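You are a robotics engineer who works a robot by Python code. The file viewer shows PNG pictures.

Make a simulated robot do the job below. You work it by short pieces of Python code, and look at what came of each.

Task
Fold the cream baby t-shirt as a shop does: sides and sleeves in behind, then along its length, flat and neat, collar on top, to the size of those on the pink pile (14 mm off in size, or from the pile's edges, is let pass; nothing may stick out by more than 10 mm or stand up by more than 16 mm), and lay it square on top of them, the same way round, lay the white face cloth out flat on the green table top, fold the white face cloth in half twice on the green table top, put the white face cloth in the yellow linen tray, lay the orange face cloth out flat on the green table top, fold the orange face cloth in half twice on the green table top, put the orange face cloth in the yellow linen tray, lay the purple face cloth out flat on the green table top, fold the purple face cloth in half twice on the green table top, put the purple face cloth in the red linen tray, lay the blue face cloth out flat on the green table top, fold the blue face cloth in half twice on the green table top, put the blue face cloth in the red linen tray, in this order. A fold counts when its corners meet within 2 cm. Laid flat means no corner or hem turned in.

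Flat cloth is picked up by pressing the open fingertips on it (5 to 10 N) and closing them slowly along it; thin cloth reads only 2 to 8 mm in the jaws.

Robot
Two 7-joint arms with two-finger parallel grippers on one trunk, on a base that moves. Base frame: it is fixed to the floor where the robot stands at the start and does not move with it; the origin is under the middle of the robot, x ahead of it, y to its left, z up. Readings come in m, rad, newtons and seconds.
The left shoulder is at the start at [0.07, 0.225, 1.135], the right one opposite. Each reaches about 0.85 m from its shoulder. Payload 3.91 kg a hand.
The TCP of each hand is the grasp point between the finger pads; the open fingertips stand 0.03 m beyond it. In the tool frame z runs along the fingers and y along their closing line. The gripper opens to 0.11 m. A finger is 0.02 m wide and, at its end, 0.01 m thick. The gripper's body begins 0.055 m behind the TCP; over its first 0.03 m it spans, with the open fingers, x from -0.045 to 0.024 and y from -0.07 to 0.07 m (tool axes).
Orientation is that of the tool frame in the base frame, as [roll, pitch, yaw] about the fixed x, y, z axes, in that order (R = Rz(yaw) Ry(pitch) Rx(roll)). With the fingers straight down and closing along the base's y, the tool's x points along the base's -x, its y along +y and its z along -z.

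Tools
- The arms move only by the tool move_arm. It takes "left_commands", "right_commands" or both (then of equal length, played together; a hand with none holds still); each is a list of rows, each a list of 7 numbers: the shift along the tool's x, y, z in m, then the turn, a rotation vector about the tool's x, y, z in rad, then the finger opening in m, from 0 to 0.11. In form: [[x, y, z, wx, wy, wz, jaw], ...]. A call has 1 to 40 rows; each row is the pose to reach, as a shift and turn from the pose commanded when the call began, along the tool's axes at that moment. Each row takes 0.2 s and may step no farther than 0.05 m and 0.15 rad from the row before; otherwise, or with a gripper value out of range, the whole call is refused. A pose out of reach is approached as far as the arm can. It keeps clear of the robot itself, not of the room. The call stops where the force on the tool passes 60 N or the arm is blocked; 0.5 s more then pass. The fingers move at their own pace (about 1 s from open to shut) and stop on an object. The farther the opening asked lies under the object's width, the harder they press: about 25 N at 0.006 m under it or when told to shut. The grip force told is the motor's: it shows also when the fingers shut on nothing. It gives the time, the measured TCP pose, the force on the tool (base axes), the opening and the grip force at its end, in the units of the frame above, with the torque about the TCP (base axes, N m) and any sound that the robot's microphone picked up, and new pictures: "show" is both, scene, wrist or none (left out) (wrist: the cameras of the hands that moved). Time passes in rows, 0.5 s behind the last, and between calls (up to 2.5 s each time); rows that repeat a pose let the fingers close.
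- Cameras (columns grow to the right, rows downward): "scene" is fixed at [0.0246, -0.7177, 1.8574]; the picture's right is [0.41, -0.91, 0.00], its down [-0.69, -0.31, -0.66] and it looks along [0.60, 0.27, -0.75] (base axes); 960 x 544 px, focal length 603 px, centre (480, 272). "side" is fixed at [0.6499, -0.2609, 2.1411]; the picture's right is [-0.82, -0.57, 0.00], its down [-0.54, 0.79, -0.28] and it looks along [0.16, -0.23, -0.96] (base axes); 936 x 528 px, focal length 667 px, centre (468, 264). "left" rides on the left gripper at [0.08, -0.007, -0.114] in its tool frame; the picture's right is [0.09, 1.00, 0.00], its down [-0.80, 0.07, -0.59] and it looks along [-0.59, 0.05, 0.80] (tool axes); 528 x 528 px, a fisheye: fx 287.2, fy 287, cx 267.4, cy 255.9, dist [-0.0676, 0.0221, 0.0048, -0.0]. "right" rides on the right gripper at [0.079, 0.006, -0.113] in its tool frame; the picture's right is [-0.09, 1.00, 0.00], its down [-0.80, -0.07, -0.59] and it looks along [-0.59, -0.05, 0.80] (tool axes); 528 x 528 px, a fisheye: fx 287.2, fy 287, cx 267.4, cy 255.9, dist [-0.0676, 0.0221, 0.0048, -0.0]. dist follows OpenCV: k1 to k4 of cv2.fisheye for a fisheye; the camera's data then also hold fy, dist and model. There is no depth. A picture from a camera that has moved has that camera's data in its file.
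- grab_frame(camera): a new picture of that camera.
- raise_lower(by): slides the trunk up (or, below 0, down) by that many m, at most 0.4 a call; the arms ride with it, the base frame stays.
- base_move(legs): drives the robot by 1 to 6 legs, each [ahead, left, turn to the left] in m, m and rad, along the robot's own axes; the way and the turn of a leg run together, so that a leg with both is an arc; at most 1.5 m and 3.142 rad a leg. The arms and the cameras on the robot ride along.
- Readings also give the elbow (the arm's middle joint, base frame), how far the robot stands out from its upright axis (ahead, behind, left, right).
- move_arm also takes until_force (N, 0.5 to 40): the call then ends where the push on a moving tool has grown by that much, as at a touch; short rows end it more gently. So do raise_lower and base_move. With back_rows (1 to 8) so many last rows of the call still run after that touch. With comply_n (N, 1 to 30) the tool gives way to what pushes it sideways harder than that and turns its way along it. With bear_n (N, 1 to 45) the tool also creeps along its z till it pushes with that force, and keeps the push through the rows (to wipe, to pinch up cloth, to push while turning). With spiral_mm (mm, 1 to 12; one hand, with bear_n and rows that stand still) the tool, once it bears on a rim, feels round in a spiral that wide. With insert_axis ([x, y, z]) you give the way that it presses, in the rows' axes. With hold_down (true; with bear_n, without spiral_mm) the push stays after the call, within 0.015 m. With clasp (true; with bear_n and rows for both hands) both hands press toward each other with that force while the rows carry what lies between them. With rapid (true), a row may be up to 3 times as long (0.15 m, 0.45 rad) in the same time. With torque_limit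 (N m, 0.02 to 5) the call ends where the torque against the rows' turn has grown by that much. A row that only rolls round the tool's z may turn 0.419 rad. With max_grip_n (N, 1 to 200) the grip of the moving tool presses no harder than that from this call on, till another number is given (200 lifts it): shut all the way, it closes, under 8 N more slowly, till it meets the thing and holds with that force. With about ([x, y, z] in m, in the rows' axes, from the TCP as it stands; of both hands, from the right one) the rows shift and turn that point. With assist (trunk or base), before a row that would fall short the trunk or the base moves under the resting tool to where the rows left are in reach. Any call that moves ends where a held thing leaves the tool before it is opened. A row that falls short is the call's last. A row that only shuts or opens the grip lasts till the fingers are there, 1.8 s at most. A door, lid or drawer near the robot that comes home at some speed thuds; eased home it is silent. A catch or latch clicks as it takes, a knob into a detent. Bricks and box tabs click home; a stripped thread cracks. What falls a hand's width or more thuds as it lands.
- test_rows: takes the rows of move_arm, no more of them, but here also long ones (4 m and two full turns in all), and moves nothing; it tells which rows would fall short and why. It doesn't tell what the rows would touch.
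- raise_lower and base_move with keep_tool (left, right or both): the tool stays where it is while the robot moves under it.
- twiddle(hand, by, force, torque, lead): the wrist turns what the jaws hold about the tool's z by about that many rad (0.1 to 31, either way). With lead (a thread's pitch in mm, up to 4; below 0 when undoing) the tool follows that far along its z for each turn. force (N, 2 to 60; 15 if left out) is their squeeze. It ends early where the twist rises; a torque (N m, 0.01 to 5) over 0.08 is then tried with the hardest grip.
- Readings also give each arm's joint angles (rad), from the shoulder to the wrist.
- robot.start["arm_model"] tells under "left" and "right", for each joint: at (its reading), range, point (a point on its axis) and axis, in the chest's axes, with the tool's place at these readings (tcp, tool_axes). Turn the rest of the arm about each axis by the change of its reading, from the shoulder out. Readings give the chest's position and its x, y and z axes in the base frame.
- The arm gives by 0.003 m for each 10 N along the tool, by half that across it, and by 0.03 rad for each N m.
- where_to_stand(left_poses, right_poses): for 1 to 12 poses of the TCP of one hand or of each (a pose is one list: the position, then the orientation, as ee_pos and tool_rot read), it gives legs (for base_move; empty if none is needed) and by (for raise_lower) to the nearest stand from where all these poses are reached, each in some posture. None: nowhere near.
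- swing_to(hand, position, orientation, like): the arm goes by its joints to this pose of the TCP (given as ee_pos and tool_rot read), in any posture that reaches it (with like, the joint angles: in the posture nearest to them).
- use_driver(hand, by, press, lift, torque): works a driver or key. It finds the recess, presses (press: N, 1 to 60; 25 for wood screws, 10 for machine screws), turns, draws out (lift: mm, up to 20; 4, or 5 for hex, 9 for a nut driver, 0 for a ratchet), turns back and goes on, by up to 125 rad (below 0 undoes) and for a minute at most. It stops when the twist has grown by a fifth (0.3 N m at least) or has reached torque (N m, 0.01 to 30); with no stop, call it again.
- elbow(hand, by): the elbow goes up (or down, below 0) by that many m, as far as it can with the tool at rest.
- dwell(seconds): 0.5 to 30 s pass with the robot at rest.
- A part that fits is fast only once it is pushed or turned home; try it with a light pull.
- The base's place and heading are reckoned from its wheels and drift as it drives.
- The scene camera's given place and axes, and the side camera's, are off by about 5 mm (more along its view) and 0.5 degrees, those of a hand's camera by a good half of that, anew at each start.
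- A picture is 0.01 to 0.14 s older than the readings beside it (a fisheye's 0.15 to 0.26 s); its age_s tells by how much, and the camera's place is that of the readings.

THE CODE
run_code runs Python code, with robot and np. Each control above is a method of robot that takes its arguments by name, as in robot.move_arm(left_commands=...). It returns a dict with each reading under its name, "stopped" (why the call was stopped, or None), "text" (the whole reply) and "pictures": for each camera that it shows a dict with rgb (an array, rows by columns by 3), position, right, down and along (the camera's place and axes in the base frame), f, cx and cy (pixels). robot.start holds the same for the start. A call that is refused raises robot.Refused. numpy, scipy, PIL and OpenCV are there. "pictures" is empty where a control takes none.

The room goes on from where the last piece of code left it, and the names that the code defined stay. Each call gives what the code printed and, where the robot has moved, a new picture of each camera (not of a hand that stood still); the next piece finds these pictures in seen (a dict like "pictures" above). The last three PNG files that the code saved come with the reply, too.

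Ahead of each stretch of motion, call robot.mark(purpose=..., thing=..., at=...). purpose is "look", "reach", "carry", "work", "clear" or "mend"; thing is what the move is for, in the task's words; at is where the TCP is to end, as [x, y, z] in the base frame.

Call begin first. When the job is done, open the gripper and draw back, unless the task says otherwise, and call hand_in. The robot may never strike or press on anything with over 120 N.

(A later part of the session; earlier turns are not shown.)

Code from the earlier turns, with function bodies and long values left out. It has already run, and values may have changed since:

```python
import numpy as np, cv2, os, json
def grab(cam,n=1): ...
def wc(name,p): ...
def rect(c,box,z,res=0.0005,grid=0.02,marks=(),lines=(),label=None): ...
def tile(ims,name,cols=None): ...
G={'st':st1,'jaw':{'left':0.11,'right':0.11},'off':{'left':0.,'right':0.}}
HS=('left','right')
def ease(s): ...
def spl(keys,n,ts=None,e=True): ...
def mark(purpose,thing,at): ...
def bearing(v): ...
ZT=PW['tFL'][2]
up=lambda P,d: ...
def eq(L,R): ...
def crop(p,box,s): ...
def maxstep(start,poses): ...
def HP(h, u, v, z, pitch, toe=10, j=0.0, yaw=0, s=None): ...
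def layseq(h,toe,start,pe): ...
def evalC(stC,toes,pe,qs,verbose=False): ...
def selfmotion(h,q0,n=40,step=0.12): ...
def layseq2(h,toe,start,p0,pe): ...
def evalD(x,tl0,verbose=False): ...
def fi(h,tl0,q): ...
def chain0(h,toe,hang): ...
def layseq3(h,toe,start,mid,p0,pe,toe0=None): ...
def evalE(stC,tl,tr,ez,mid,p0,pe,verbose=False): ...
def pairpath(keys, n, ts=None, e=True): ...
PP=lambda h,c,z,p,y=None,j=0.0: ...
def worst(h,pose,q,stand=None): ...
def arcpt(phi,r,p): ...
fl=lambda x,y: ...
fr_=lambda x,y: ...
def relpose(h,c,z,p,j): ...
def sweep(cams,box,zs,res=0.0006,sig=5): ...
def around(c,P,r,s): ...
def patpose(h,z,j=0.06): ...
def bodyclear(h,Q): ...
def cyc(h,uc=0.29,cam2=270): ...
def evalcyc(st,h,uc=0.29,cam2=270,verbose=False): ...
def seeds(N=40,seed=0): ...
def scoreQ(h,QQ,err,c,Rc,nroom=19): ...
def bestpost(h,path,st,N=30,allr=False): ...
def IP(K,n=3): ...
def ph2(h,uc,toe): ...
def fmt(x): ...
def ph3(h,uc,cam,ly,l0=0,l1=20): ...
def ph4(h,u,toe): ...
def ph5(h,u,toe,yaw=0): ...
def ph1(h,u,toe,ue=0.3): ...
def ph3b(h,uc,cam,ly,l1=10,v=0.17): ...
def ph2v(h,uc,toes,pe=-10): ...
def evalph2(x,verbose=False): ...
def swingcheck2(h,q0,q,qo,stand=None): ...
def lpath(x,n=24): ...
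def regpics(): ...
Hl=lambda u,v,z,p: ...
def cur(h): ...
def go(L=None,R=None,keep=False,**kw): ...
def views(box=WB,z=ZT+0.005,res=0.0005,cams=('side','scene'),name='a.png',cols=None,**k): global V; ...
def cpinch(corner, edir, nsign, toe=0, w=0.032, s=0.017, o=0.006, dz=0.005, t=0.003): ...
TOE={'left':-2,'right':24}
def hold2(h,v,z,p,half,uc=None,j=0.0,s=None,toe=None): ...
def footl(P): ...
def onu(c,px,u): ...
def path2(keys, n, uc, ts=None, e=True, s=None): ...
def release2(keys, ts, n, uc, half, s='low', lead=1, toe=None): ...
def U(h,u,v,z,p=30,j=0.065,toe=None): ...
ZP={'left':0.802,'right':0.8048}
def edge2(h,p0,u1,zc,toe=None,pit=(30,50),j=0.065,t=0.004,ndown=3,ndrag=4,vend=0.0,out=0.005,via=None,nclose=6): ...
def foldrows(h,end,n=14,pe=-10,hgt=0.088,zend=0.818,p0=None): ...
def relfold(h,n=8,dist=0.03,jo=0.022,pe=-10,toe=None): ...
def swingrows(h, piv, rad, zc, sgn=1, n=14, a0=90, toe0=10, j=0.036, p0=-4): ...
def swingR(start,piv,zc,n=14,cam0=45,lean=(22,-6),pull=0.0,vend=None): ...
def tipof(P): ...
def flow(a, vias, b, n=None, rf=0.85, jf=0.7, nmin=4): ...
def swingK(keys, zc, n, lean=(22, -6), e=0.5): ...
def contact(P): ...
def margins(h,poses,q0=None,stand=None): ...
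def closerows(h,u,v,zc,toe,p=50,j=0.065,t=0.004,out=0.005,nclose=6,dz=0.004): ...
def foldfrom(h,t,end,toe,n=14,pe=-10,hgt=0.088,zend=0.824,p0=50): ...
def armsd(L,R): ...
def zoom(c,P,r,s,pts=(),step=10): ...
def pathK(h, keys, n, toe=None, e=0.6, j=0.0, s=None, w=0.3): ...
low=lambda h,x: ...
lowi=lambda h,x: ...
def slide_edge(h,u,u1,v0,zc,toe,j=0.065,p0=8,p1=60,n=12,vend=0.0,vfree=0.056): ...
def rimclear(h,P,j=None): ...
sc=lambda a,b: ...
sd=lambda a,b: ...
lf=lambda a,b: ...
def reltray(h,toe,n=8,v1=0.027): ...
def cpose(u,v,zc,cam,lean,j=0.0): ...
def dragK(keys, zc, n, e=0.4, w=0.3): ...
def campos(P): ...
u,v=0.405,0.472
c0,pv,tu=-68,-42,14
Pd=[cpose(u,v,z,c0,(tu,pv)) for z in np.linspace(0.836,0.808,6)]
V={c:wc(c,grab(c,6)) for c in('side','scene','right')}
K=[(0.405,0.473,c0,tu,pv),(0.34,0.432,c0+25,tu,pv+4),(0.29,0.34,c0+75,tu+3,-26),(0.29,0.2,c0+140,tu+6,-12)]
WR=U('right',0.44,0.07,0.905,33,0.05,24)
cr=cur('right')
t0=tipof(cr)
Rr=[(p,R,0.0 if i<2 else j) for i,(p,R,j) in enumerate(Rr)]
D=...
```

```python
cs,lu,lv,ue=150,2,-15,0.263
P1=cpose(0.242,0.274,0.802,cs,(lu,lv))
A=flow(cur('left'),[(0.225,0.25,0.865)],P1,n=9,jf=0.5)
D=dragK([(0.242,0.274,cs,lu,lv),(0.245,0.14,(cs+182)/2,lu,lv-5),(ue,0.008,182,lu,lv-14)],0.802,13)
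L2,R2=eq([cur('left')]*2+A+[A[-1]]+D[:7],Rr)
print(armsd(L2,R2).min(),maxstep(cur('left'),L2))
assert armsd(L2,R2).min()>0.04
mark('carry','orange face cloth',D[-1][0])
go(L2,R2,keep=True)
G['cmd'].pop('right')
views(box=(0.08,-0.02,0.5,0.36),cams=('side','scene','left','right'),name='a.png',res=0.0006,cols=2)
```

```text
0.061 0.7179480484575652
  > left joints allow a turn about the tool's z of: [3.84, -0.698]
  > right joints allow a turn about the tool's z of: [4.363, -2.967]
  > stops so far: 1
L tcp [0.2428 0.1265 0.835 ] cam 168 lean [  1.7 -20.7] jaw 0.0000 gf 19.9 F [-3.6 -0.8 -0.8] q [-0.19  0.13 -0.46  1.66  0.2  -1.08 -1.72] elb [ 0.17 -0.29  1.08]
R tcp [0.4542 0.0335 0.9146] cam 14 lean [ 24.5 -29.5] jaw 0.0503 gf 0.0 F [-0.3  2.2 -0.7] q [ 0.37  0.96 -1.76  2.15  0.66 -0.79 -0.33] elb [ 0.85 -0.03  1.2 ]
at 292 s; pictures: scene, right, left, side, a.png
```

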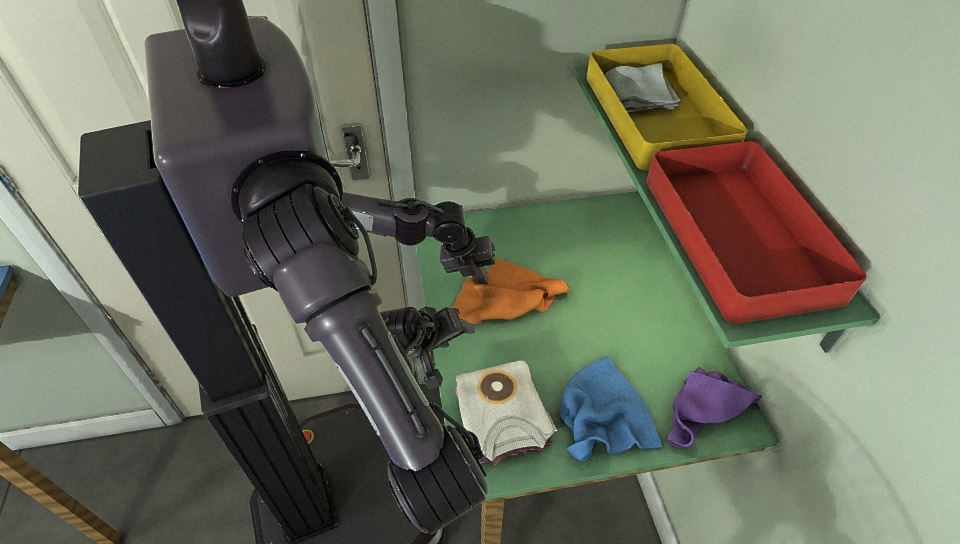

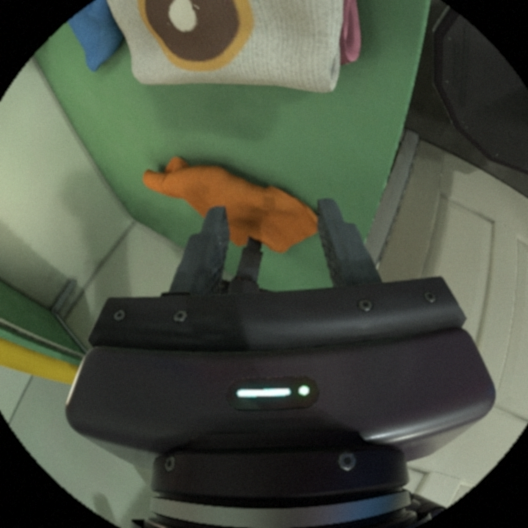

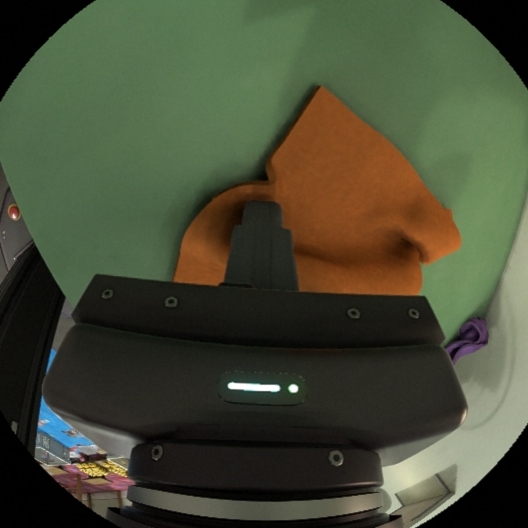

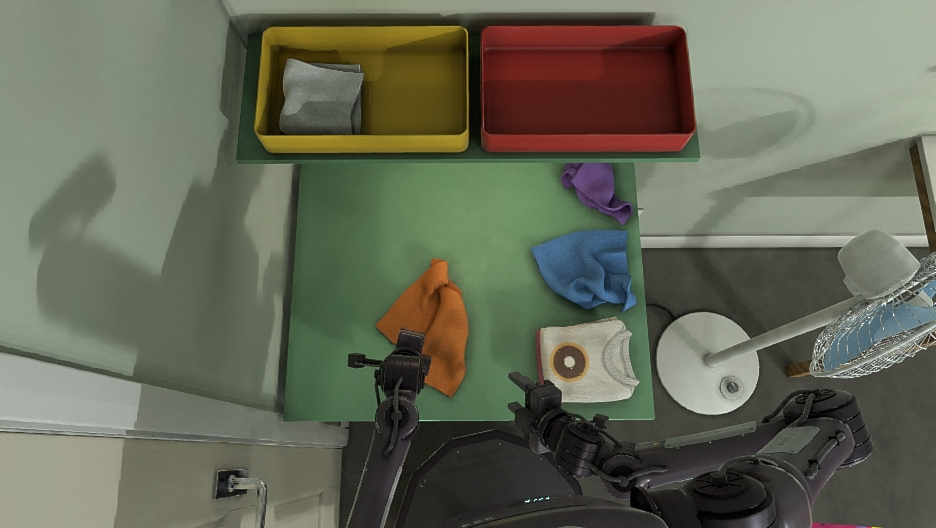

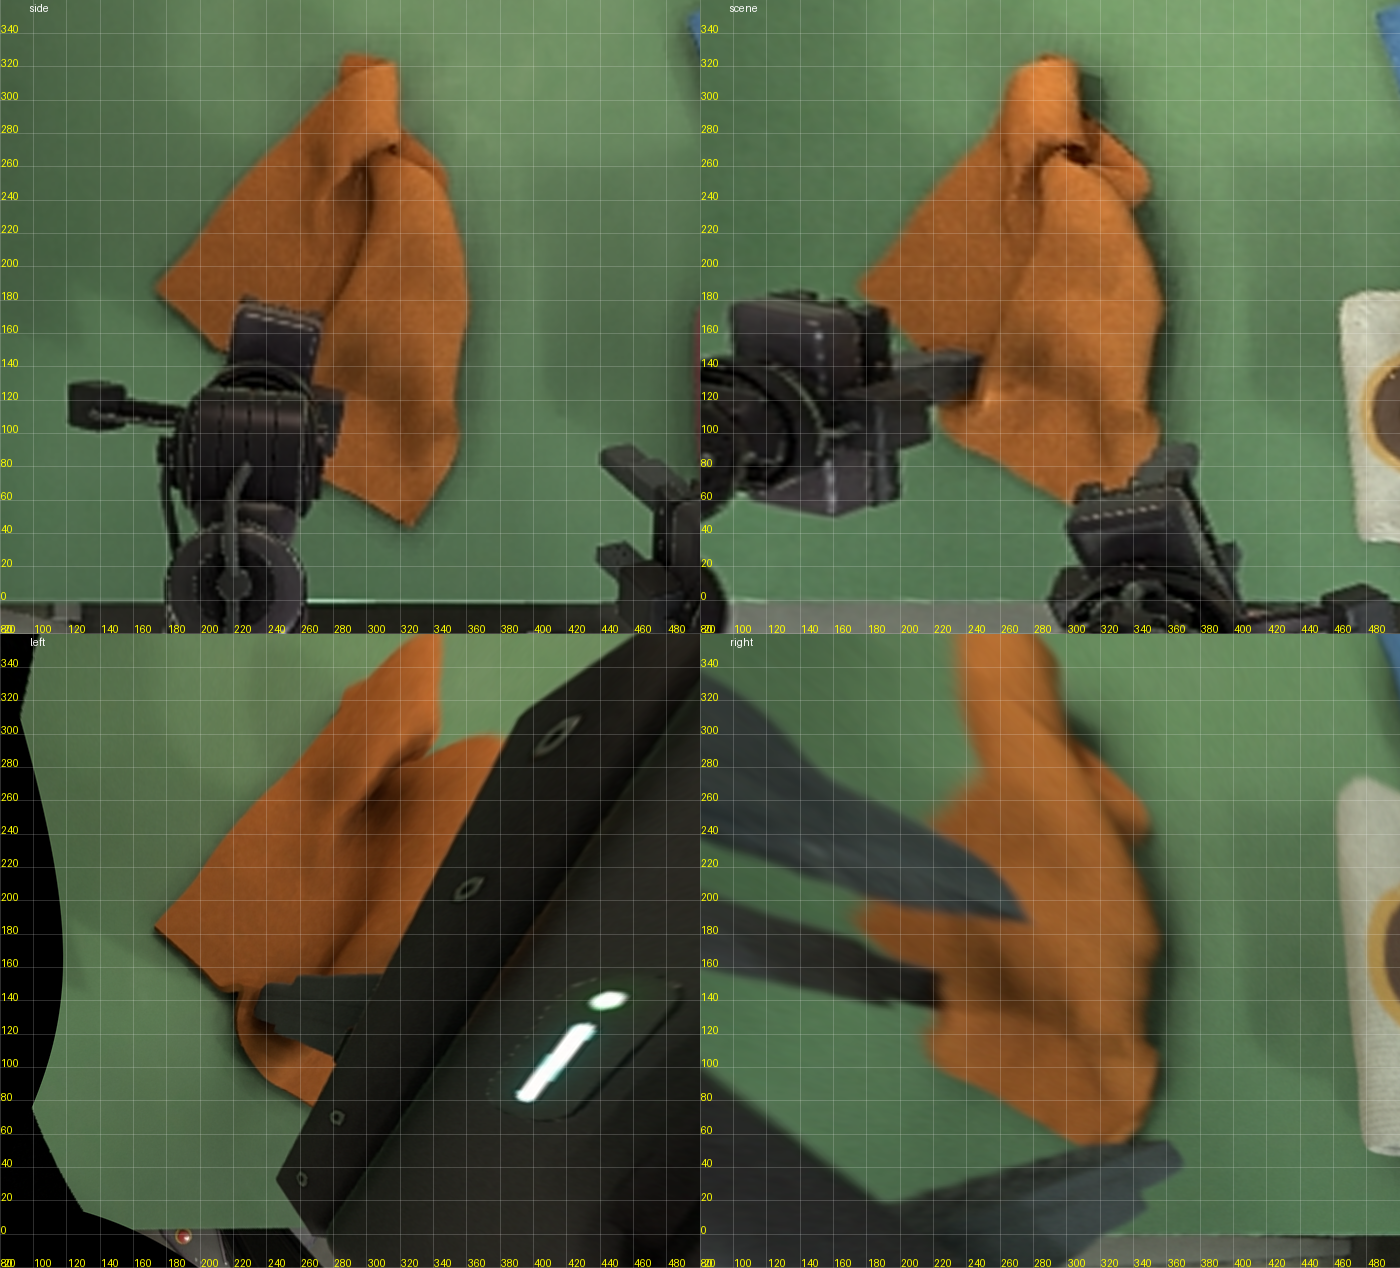

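```python
def UY(h,u,v,z,p,j,yaw,toe=None):return HP(h,u,v,z,p,TOE[h] if toe is None else toe,j,yaw,'up')
def slide2(pl,pr,yl,yr,uc,half=0.099,n=15,j=0.065,p0=-3,p1=50,zc=None,bulge=0.0):
    # both far fingertips drag two corners to the front edge; each hand leans back once its near finger is past the edge
    zc=zc or ZP;pl,pr=np.array(pl),np.array(pr);m0=(pl+pr)/2;d0=np.linalg.norm(pr-pl)/2;a0=bearing(pr-pl);a0=(a0+180)%360-180
    S=np.linspace(0,1,200);X={}
    m=m0+(np.array([uc,0])-m0)*S[:,None];d=d0+(half-d0)*S;a=np.radians(a0*(1-S));e=np.c_[np.cos(a),np.sin(a)]*d[:,None]
    for h,q,y in(('left',m-e,yl),('right',m+e,yr)):
        yaw=y*(1-np.minimum(1,S/0.85));free=q[:,1]-j*np.cos(np.radians(yaw))+0.01*np.abs(np.sin(np.radians(yaw)))<-0.008
        s0=S[np.where(~free)[0].max()] if (~free).any() else 0
        f=np.clip((S-s0)/(1-s0),0,1);X[h]=np.c_[q,p0+(p1-p0)*(0.55*f+0.45*f**3),yaw]
    dd=np.max([np.maximum(np.linalg.norm(np.diff(X[h][:,:2],axis=0),axis=1),0.19*np.radians(np.linalg.norm(np.diff(X[h][:,2:],axis=0),axis=1))) for h in HS],0)
    ts=np.r_[0,np.cumsum(dd)]/dd.sum();t=np.arange(0,n+1)/n;t=0.3*ease(t)+0.7*t
    return [[UY(h,x[0],x[1],zc[h],x[2],j,x[3]) for x in np.array([np.interp(t,ts,X[h][:,k]) for k in range(4)]).T] for h in HS]
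V={c:wc(c,grab(c,6)) for c in('side','scene','left')}
pl,pr=(0.203,0.190),(0.321,0.076)
SL,SR=slide2(pl,pr,-42,-27,0.293)
tile([rect(V[c],(0.12,0.0,0.42,0.26),ZT+0.003,0.00045,lines=footl(SL[0])+footl(SR[0]),label=c) for c in('side','left')],'a.png')
cl=cur('left');t0=tipof(cl)
AL=flow(cl,[t0+[-0.003,0.002,0.02],tipof(SL[0])+[0.004,-0.004,0.022]],SL[0],n=9,jf=0.75)
AL=[(p,R,0.0 if i<1 else j) for i,(p,R,j) in enumerate(AL)]
AR=flow(cur('right'),[tipof(SR[0])+[0.012,0,0.03]],SR[0],n=9)
print(maxstep(cl,AL+SL[1:]),maxstep(cur('right'),AR+SR[1:]))
print(margins('left',AL+SL[1:]));print(margins('right',AR+SR[1:]));print(armsd(AL+SL[1:],AR+SR[1:]).min())
for a,b in zip(AL+SL[1:],AR+SR[1:]):print(np.round(lowi('left',a),3),np.round(low('left',a)[2],3),np.round(lowi('right',b),3),np.round(low('right',b)[2],3))
```

```text
0.9302139941175863 0.9041351475738746
mar 0.32@22 j0 body 0.039@6 err 0.000  q [-0.83  0.15 -0.16  1.71  0.06 -0.   -1.59]
mar 0.20@23 j4 body 0.016@0 err 0.000 pile 0.039 q [ 0.18  0.38 -2.03  1.4   1.26 -0.56 -0.52]
0.111
[0.24  0.137 0.813] 0.81 [0.429 0.025 0.878] 0.874
[0.236 0.129 0.821] 0.819 [0.407 0.023 0.877] 0.874
[0.228 0.128 0.823] 0.821 [0.381 0.021 0.873] 0.871
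[0.211 0.13  0.823] 0.822 [0.355 0.019 0.866] 0.864
[0.188 0.134 0.824] 0.823 [0.332 0.018 0.855] 0.854
[0.17  0.137 0.825] 0.825 [0.314 0.017 0.843] 0.843
[0.162 0.139 0.823] 0.823 [0.301 0.018 0.832] 0.832
[0.16  0.141 0.812] 0.813 [0.294 0.018 0.818] 0.818
[0.16  0.142 0.805] 0.806 [0.292 0.018 0.808] 0.809
[0.161 0.122 0.805] 0.806 [0.303 0.007 0.808] 0.809
[0.164 0.1   0.805] 0.806 [ 0.315 -0.004  0.808] 0.809
[0.167 0.077 0.805] 0.806 [ 0.328 -0.015  0.806] 0.806
[0.172 0.052 0.805] 0.806 [ 0.342 -0.025  0.801] 0.8
[0.177 0.028 0.805] 0.806 [ 0.355 -0.034  0.794] 0.793
[0.182 0.006 0.805] 0.806 [ 0.366 -0.041  0.787] 0.785
[ 0.186 -0.012  0.804] 0.804 [ 0.374 -0.044  0.78 ] 0.777
[ 0.19  -0.024  0.796] 0.795 [ 0.38  -0.046  0.775] 0.771
[ 0.193 -0.033  0.788] 0.786 [ 0.384 -0.046  0.77 ] 0.766
[ 0.193 -0.039  0.78 ] 0.777 [ 0.386 -0.046  0.766] 0.761
[ 0.193 -0.042  0.773] 0.769 [ 0.388 -0.045  0.763] 0.757
[ 0.193 -0.044  0.766] 0.762 [ 0.389 -0.044  0.76 ] 0.754
[ 0.194 -0.044  0.761] 0.755 [ 0.39  -0.043  0.758] 0.752
[ 0.194 -0.043  0.756] 0.75 [ 0.391 -0.043  0.756] 0.75
[ 0.194 -0.042  0.752] 0.746 [ 0.392 -0.042  0.755] 0.748
at 292 s; pictures: a.png
```

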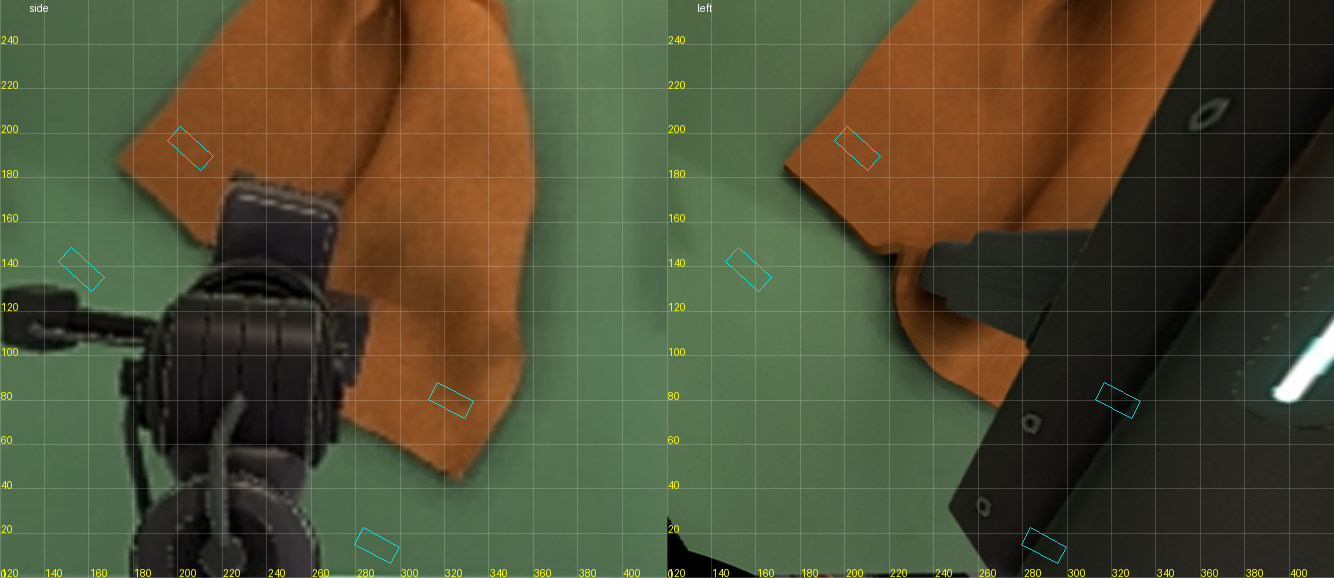

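```python
AL=flow(cl,[t0+[-0.002,0.002,0.028],tipof(SL[0])+[0.01,-0.006,0.032]],up(SL[0],0.014),n=8,jf=0.8)
AL=[(p,R,0.0 if i<1 else j) for i,(p,R,j) in enumerate(AL)]
AR=flow(cur('right'),[tipof(SR[0])+[0.025,0,0.04]],up(SR[0],0.014),n=8)
print(maxstep(cl,AL),maxstep(cur('right'),AR),armsd(AL,AR).min())
mark('reach','orange face cloth',SL[0][0])
go(AL,AR)
V={c:wc(c,grab(c,4)) for c in('side','scene','left','right')}
tile([rect(V[c],(0.12,0.0,0.42,0.26),ZT+0.003,0.00048,lines=footl(SL[0])+footl(SR[0]),label=c) for c in('side','left','right')],'a.png')
```

```text
0.8081956489548012 0.9781973662788468 0.111
  > left joints allow a turn about the tool's z of: [3.316, -2.443]
  > right joints allow a turn about the tool's z of: [2.443, -5.236]
  > stops so far: 1
L tcp [0.1844 0.168  0.8477] cam 138 lean [3.2 0.9] jaw 0.0648 gf 0.1 F [-2.3 -0.3 -2.5] q [ 0.13  0.04 -0.24  1.39 -0.2  -1.51 -2.09] elb [ 0.18 -0.19  1.08]
R tcp [0.3177 0.0433 0.8477] cam 331 lean [22.3 -8.4] jaw 0.0654 gf 0.1 F [0.6 1.3 0.1] q [ 0.17  0.42 -1.08  1.71 -0.45 -0.93  0.73] elb [ 0.73 -0.07  1.1 ]
at 295 s; pictures: scene, right, left, side, a.png
```

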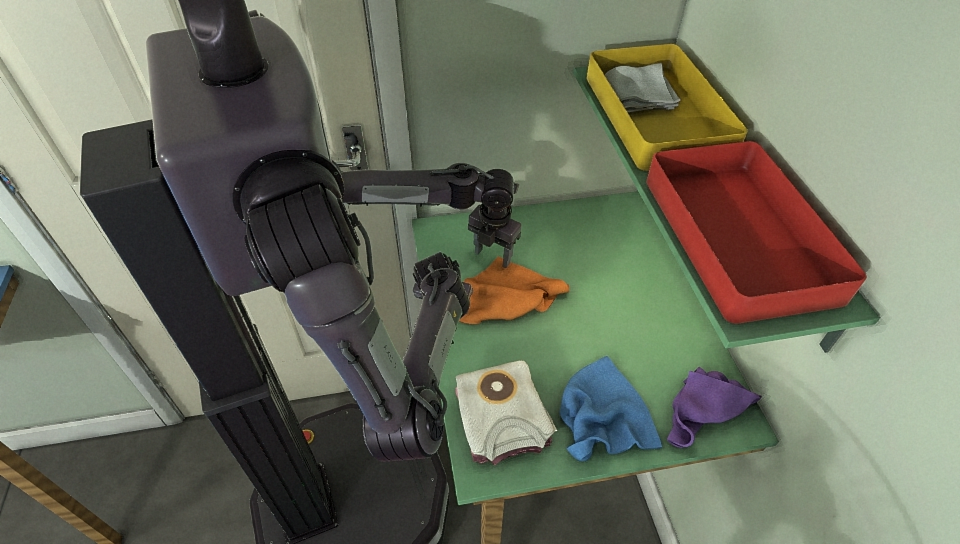

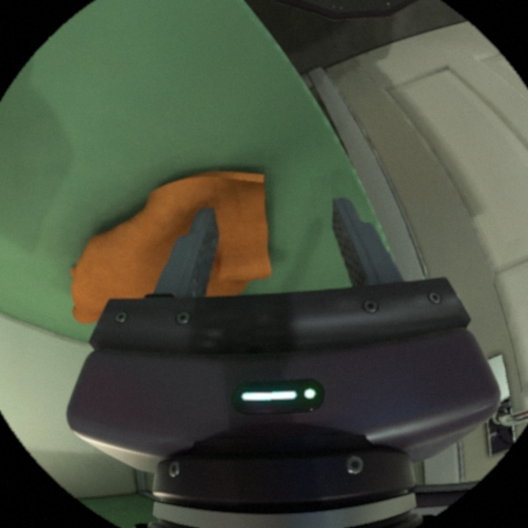

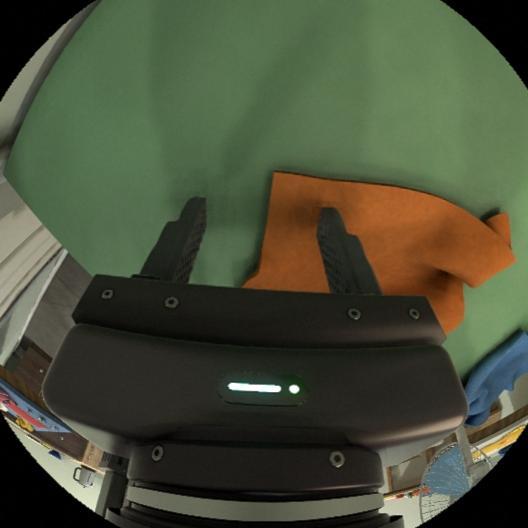

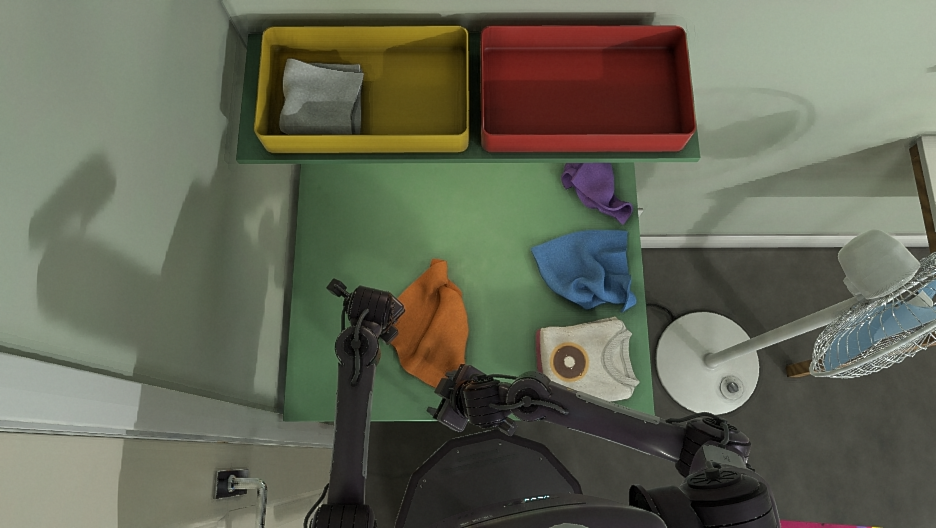

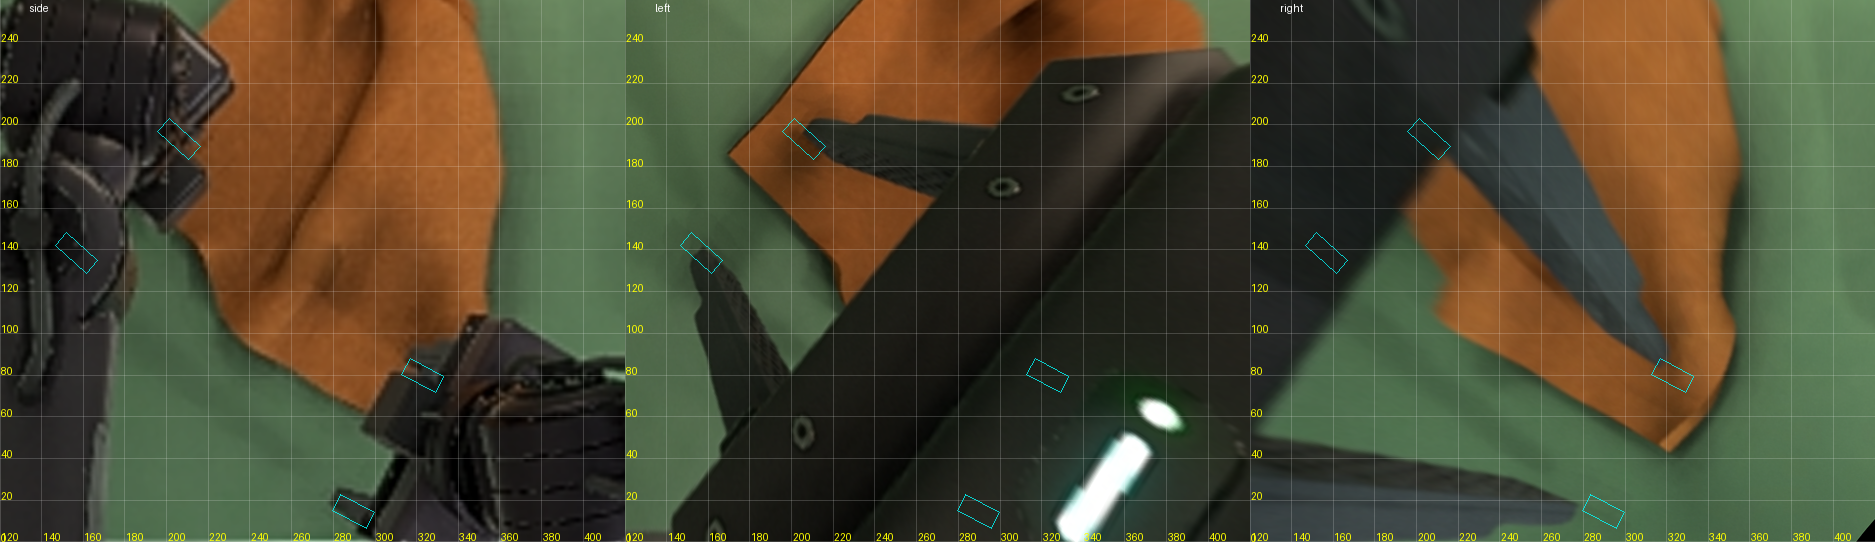

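```python
SL,SR=slide2((0.203,0.190),(0.3172,0.0772),-42,-27,0.293,half=0.098)
L=spl([cur('left'),SL[0]],2)+SL;R=spl([cur('right'),SR[0]],2)+SR
print(margins('left',L),margins('right',R))
mark('carry','orange face cloth',L[-1][0])
go(L,R,keep=True)
V={c:wc(c,grab(c,4)) for c in('side','scene','left','right')}
tile([rect(V['side'],(0.12,-0.06,0.48,0.26),ZT+0.003,0.0005,label='side'),crop(V['left'],(150,80,450,300),2),crop(V['right'],(90,80,390,300),2)],'a.png',2)
```

```text
mar 0.32@16 j0 body 0.039@0 err 0.000  q [-0.83  0.16 -0.19  1.71  0.08 -0.   -1.57] mar 0.20@17 j4 body 0.052@17 err 0.000 pile 0.039 q [ 0.18  0.38 -2.04  1.4   1.27 -0.57 -0.52]
  > left joints allow a turn about the tool's z of: [2.094, -1.222]
  > right joints allow a turn about the tool's z of: [4.538, -2.618]
  > stops so far: 1
L tcp [ 0.1954 -0.0447  0.7975] cam 182 lean [  2.3 -50.3] jaw 0.0652 gf 1.9 F [-1.9 -0.3 -0.6] q [-0.84  0.14 -0.16  1.71  0.05  0.01 -1.6 ] elb [ 0.2  -0.45  1.17]
R tcp [ 0.4027 -0.0427  0.798 ] cam 19 lean [ 24.2 -44.7] jaw 0.0657 gf 0.4 F [1.5 2.9 1.1] q [ 0.17  0.38 -2.03  1.39  1.28 -0.56 -0.52] elb [ 0.72 -0.09  1.1 ]
at 299 s; pictures: scene, right, left, side, a.png
```

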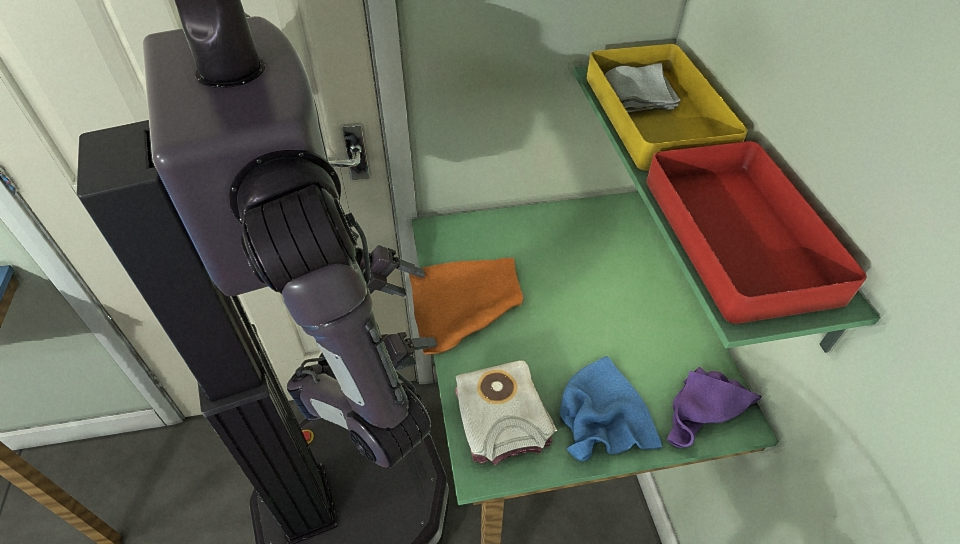

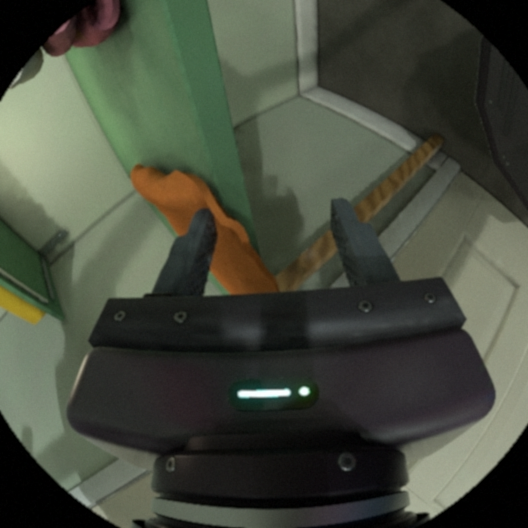

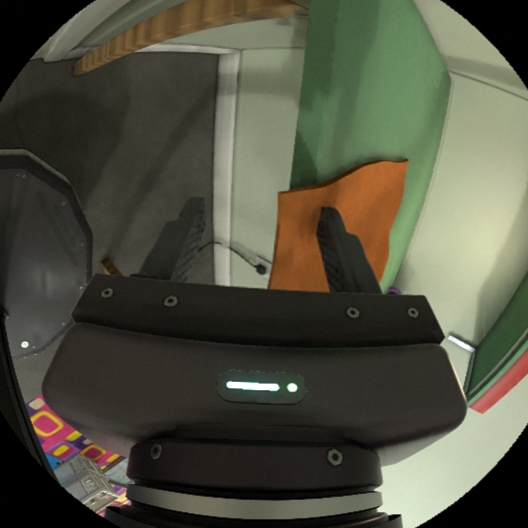

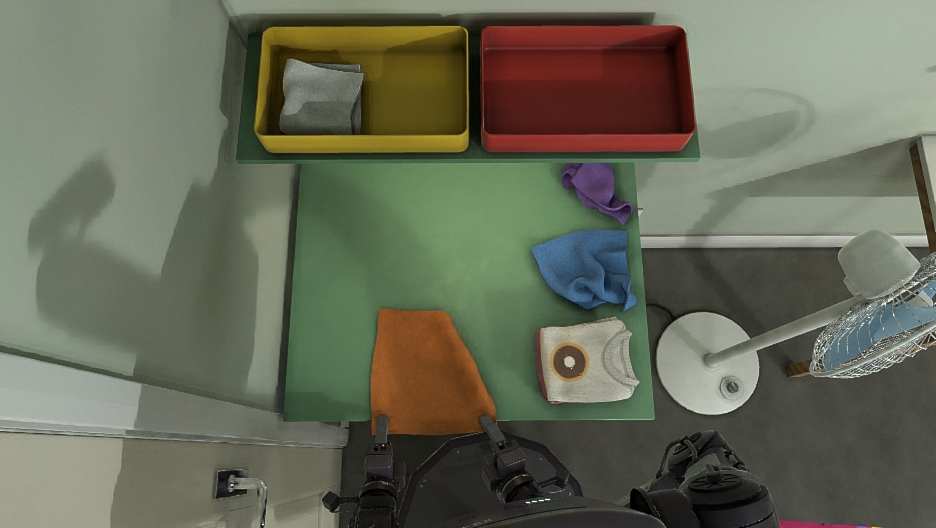

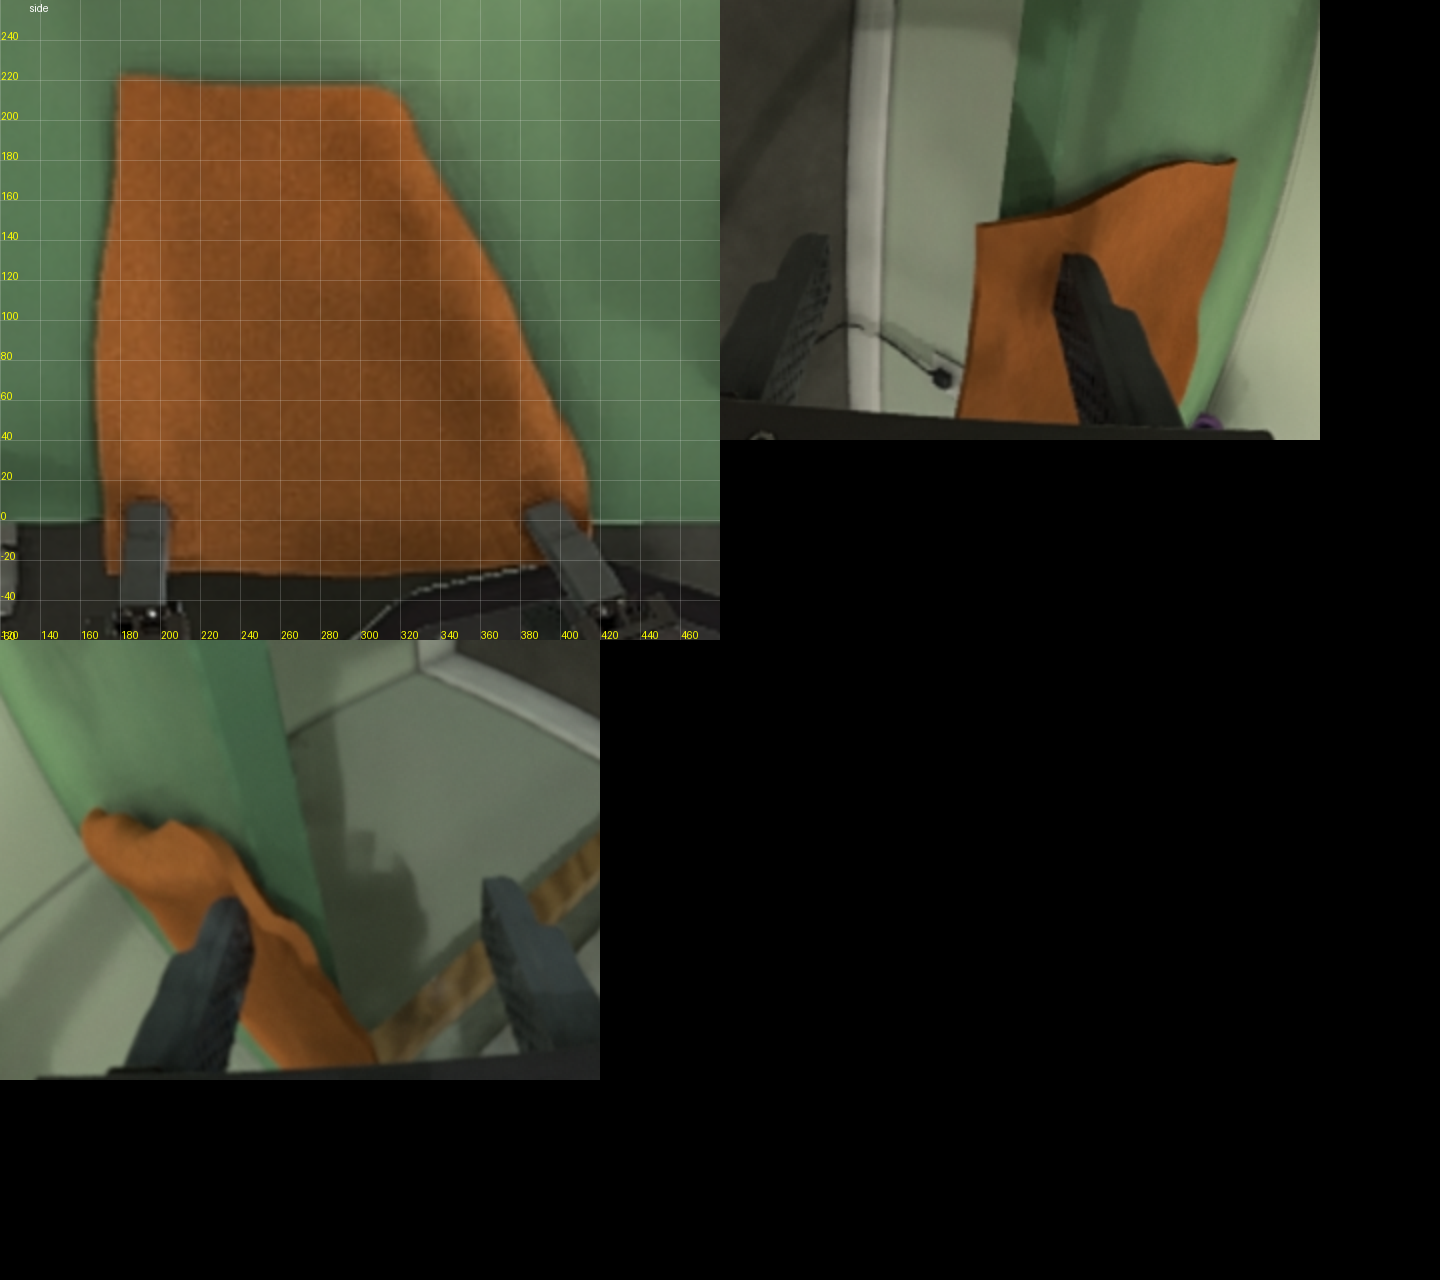

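```python
UC=0.293;HF=0.098
CL=closerows('left',UC-HF,0.0,ZP['left'],TOE['left']);CR=closerows('right',UC+HF,0.0,ZP['right'],TOE['right'])
t=tipof(CL[-1]);tr=tipof(CR[-1]);print(t,tr)
for ph in(25,32,40):
    LL,LR=path2([(t[1],t[2]+0.001,50,HF,0),(0.025,0.885,44,HF,0),(0.11,0.985,ph+6,HF,0),(0.22,1.048,ph,HF,0),(0.29,1.05,ph,HF,0)],15,UC)
    YL,YR=path2([(0.29,1.05,ph,HF,0),(0.28,1.018,ph,HF,0),(0.235,0.99,ph+2,HF,0),(0.18,0.945,ph+5,HF,0),(0.11,0.88,42,HF,0),(0.065,0.836,44,HF,0),(0.038,0.812,45,HF,0)],15,UC)
    print(ph,round(maxstep(CL[-1],LL+YL),2),margins('left',CL+LL+YL),'\n   ',margins('right',CR+LR+YR))
```

```text
[ 0.195  -0.0063  0.8045] [ 0.391  -0.0063  0.8073]
25 0.85 mar 0.23@16 j3 body -0.001@34 err 0.000  q [-0.75 -0.08 -0.03  1.85 -0.08 -0.33 -1.78] 
    mar 0.19@4 j4 body -0.016@15 err 0.000 pile 0.024 q [ 0.14  0.58 -1.7   1.67  0.95 -0.56 -0.59]
32 0.84 mar 0.22@16 j3 body 0.002@31 err 0.000  q [-0.75 -0.05 -0.05  1.85 -0.06 -0.33 -1.75] 
    mar 0.19@4 j4 body -0.013@15 err 0.000 pile 0.024 q [ 0.17  0.58 -1.73  1.67  0.97 -0.57 -0.58]
40 0.83 mar 0.22@17 j3 body 0.002@30 err 0.000  q [-0.75 -0.01 -0.08  1.85 -0.03 -0.33 -1.72] 
    mar 0.19@4 j4 body -0.021@16 err 0.000 pile 0.024 q [ 0.22  0.57 -1.81  1.66  0.99 -0.6  -0.54]
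at 299 s; pictures: none, as the robot has not moved
```

```python
def two(keys,n,uc,half,toes,e=0.6,s=None):
    # keys: (v,z,pitch); toes: left toe per key
    return [pathK('left',[(uc-half,*k,tl) for k,tl in zip(keys,toes)],n,e=e,s=s),pathK('right',[(uc+half,*k,TOE['right']) for k in keys],n,e=e,s=s)]
for tl in(-2,-4,-6):
  for ph in(30,):
    LL,LR=two([(t[1],t[2]+0.0015,50),(0.028,0.858,42),(0.10,0.935,31),(0.20,1.03,ph),(0.29,1.05,ph)],16,UC,HF,[-2,tl,tl,tl,tl])
    YL,YR=two([(0.29,1.05,ph),(0.28,1.018,ph),(0.235,0.99,ph),(0.18,0.945,ph+2),(0.11,0.88,38),(0.065,0.836,42),(0.038,0.812,45)],15,UC,HF,[tl]*7)
    print(tl,ph,round(maxstep(CL[-1],LL+YL),2),margins('left',CL+LL),'|',margins('left',CL+LL+YL),'\n   ',margins('right',CR+LR+YR))
```

```text
-2 30 0.76 mar 0.30@10 j0 body 0.015@15 err 0.000  q [ 0.27 -0.01 -0.33  1.77  0.33 -1.52 -1.77] | mar 0.30@10 j0 body 0.014@34 err 0.000  q [-0.74  0.02 -0.1   1.85 -0.01 -0.33 -1.7 ] 
    mar 0.19@4 j4 body 0.019@14 err 0.000 pile 0.024 q [ 0.29  0.56 -1.89  1.66  1.02 -0.64 -0.5 ]
-4 30 0.76 mar 0.30@10 j0 body -0.001@15 err 0.000 handle 0.044 q [ 0.32  0.03 -0.44  1.74  0.65 -1.52 -1.96] | mar 0.27@35 j1 body -0.006@33 err 0.000 handle 0.044 q [-0.75 -0.09 -0.06  1.84 -0.02 -0.32 -1.81] 
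    mar 0.19@4 j4 body 0.019@14 err 0.000 pile 0.024 q [ 0.29  0.56 -1.89  1.66  1.02 -0.64 -0.5 ]
-6 30 0.76 mar 0.28@20 j4 body -0.016@16 err 0.000 handle 0.028 q [ 0.39  0.03 -0.55  1.68  1.06 -1.52 -2.26] | mar 0.18@35 j1 body -0.031@35 err 0.000 handle 0.028 q [-0.76 -0.19 -0.02  1.84 -0.02 -0.3  -1.9 ] 
    mar 0.19@4 j4 body 0.019@14 err 0.000 pile 0.024 q [ 0.29  0.56 -1.89  1.66  1.02 -0.64 -0.5 ]
at 299 s; pictures: none, as the robot has not moved
```

```python
LL,LR=two([(t[1],t[2]+0.0015,50),(0.028,0.858,42),(0.10,0.935,31),(0.20,1.03,30),(0.29,1.052,30)],14,UC,HF,[-2,-1,-1,-1,-1])
print(maxstep(CL[-1],LL),margins('left',CL+LL),margins('right',CR+LR))
mark('work','orange face cloth',LL[-1][0])
go(CL[:-1]+LL,CR[:-1]+LR)
V={c:wc(c,grab(c,4)) for c in('side','scene','left','right')}
tile([zoom(V['scene'],(0.29,0.3,0.93),90,4),zoom(V['side'],(0.29,0.3,0.93),90,4)],'a.png',2)
```

```text
0.8662986450191035 mar 0.30@10 j0 body 0.024@16 err 0.000  q [ 0.26 -0.03 -0.28  1.78  0.19 -1.52 -1.68] mar 0.19@4 j4 body 0.015@14 err 0.000  q [ 0.81  0.76 -0.96  1.89 -1.02 -0.68  0.68]
  > left joints allow a turn about the tool's z of: [2.793, -5.76]
  > right joints allow a turn about the tool's z of: [3.316, -4.014]
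  > stops so far: 1
L tcp [0.1964 0.2757 1.0772] cam 180 lean [  1.1 -29.8] jaw 0.0123 gf 24.1 F [-1.1 -0.7 -4.3] q [ 0.25 -0.02 -0.26  1.82  0.12 -1.53 -1.63] elb [ 0.19 -0.15  1.09]
R tcp [0.4036 0.277  1.0751] cam 13 lean [ 24.4 -27.3] jaw 0.0030 gf 25.2 F [ 1.1  1.3 -0.3] q [ 0.69  0.71 -0.81  1.92 -1.07 -0.75  0.63] elb [0.78 0.05 1.2 ]
at 307 s; pictures: scene, right, left, side, a.png
```

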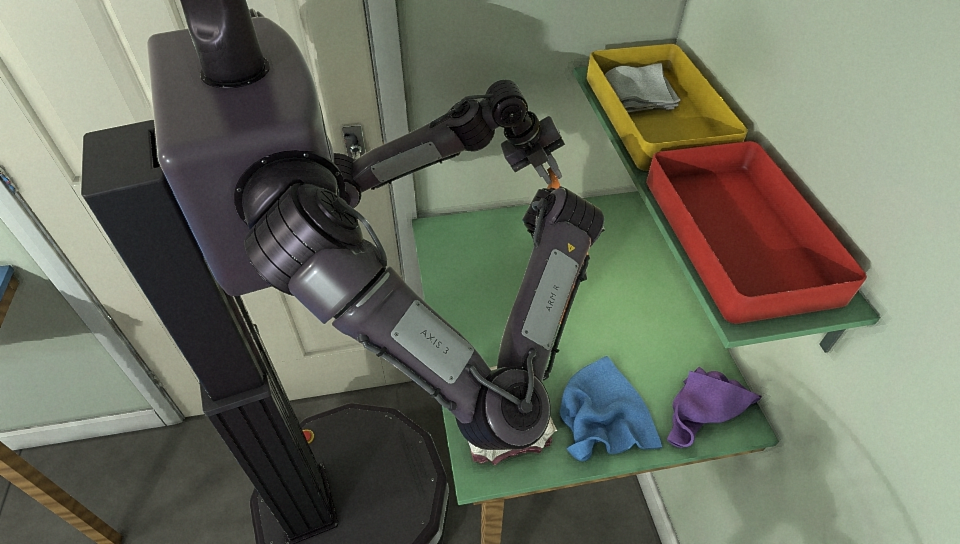

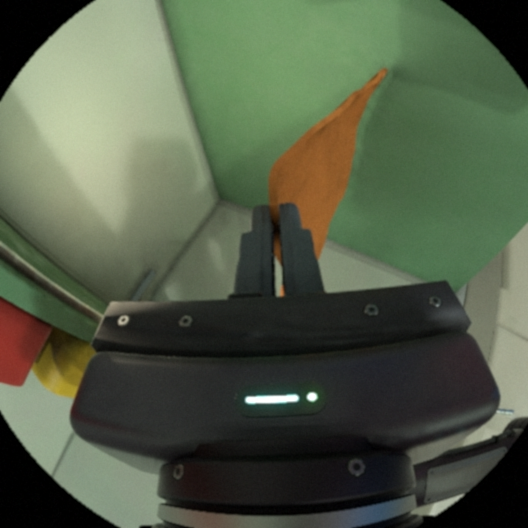

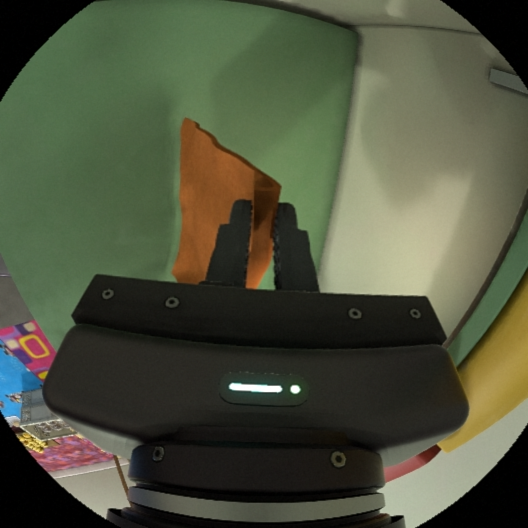

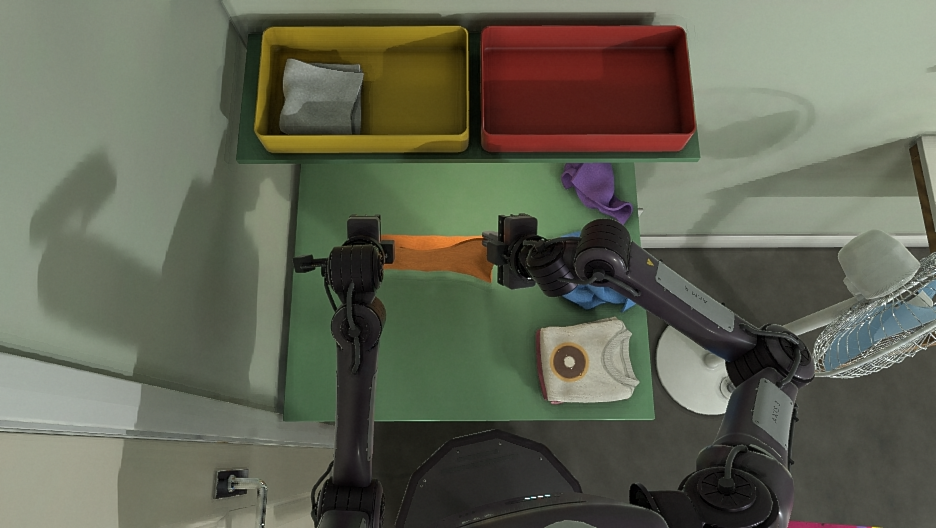

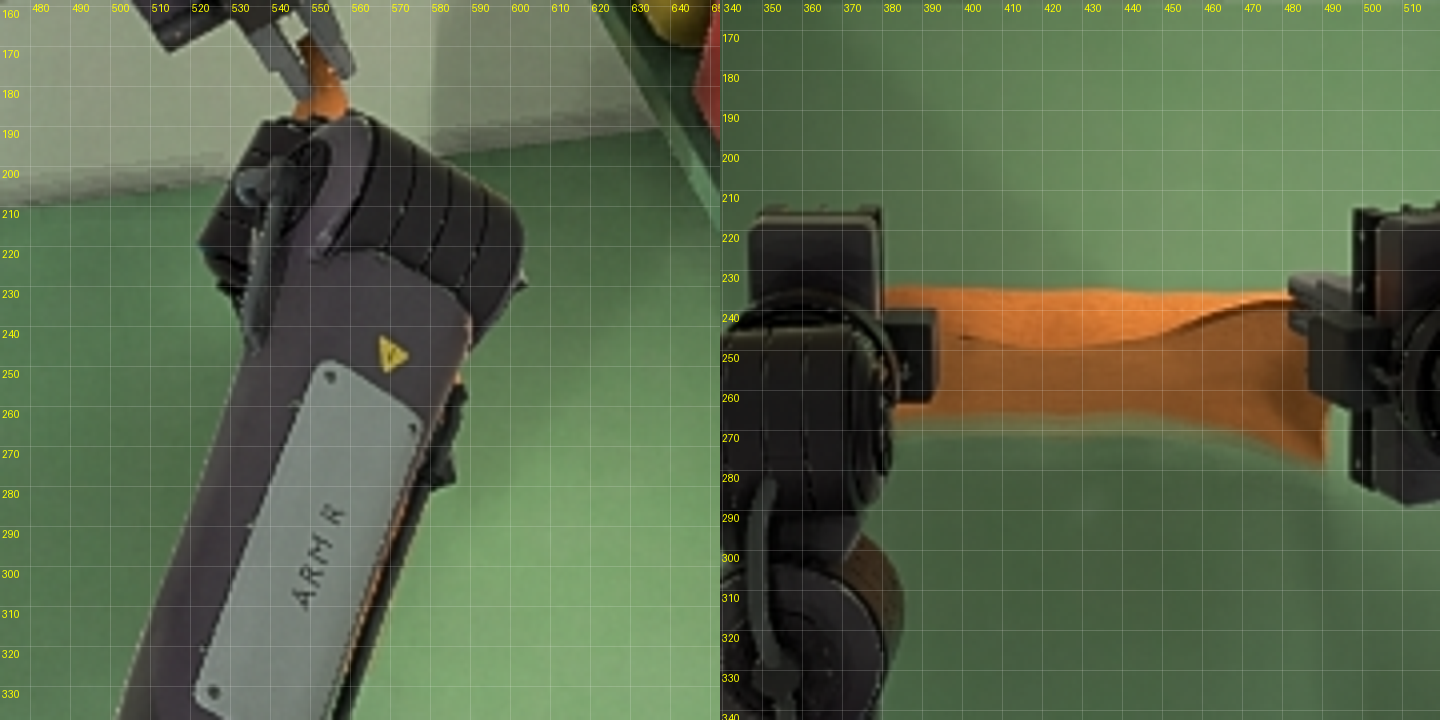

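```python
YL,YR=two([(0.29,1.052,30),(0.298,1.028,30),(0.275,1.01,30),(0.23,0.99,30),(0.175,0.945,32),(0.11,0.88,38),(0.065,0.836,42),(0.038,0.812,45)],15,UC,HF,[-1]*8,e=0.5)
print(maxstep(cur('left'),YL),margins('left',YL),margins('right',YR))
mark('work','orange face cloth',YL[-1][0])
go(YL,YR)
V={c:wc(c,grab(c,4)) for c in('side','scene','left','right')}
tile([rect(V['side'],(0.12,-0.04,0.48,0.30),ZT+0.003,0.0005,label='side'),rect(V['scene'],(0.12,-0.04,0.48,0.30),ZT+0.003,0.0005),crop(V['left'],(150,80,450,300),2),crop(V['right'],(90,80,390,300),2)],'a.png',2)
```

```text
0.694294129942139 mar 0.37@0 j1 body 0.027@1 err 0.000  q [-0.74  0.14 -0.18  1.86  0.04 -0.32 -1.59] mar 0.44@6 j3 body 0.045@9 err 0.000 pile 0.024 q [ 0.18  0.57 -1.77  1.67  1.   -0.59 -0.57]
  > left joints allow a turn about the tool's z of: [2.094, -0.698]
  > right joints allow a turn about the tool's z of: [4.538, -2.793]
  > stops so far: 1
L tcp [0.1944 0.0162 0.8329] cam 181 lean [  1.2 -45.1] jaw 0.0122 gf 24.5 F [-3.2  0.1 -0.7] q [-0.75  0.08 -0.13  1.85 -0.   -0.32 -1.64] elb [ 0.21 -0.43  1.15]
R tcp [0.4031 0.0178 0.8325] cam 17 lean [ 23.7 -40. ] jaw 0.0030 gf 24.9 F [1.2 3.4 0.4] q [ 0.2   0.57 -1.78  1.68  1.   -0.6  -0.58] elb [ 0.77 -0.07  1.12]
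at 311 s; pictures: scene, right, left, side, a.png
```

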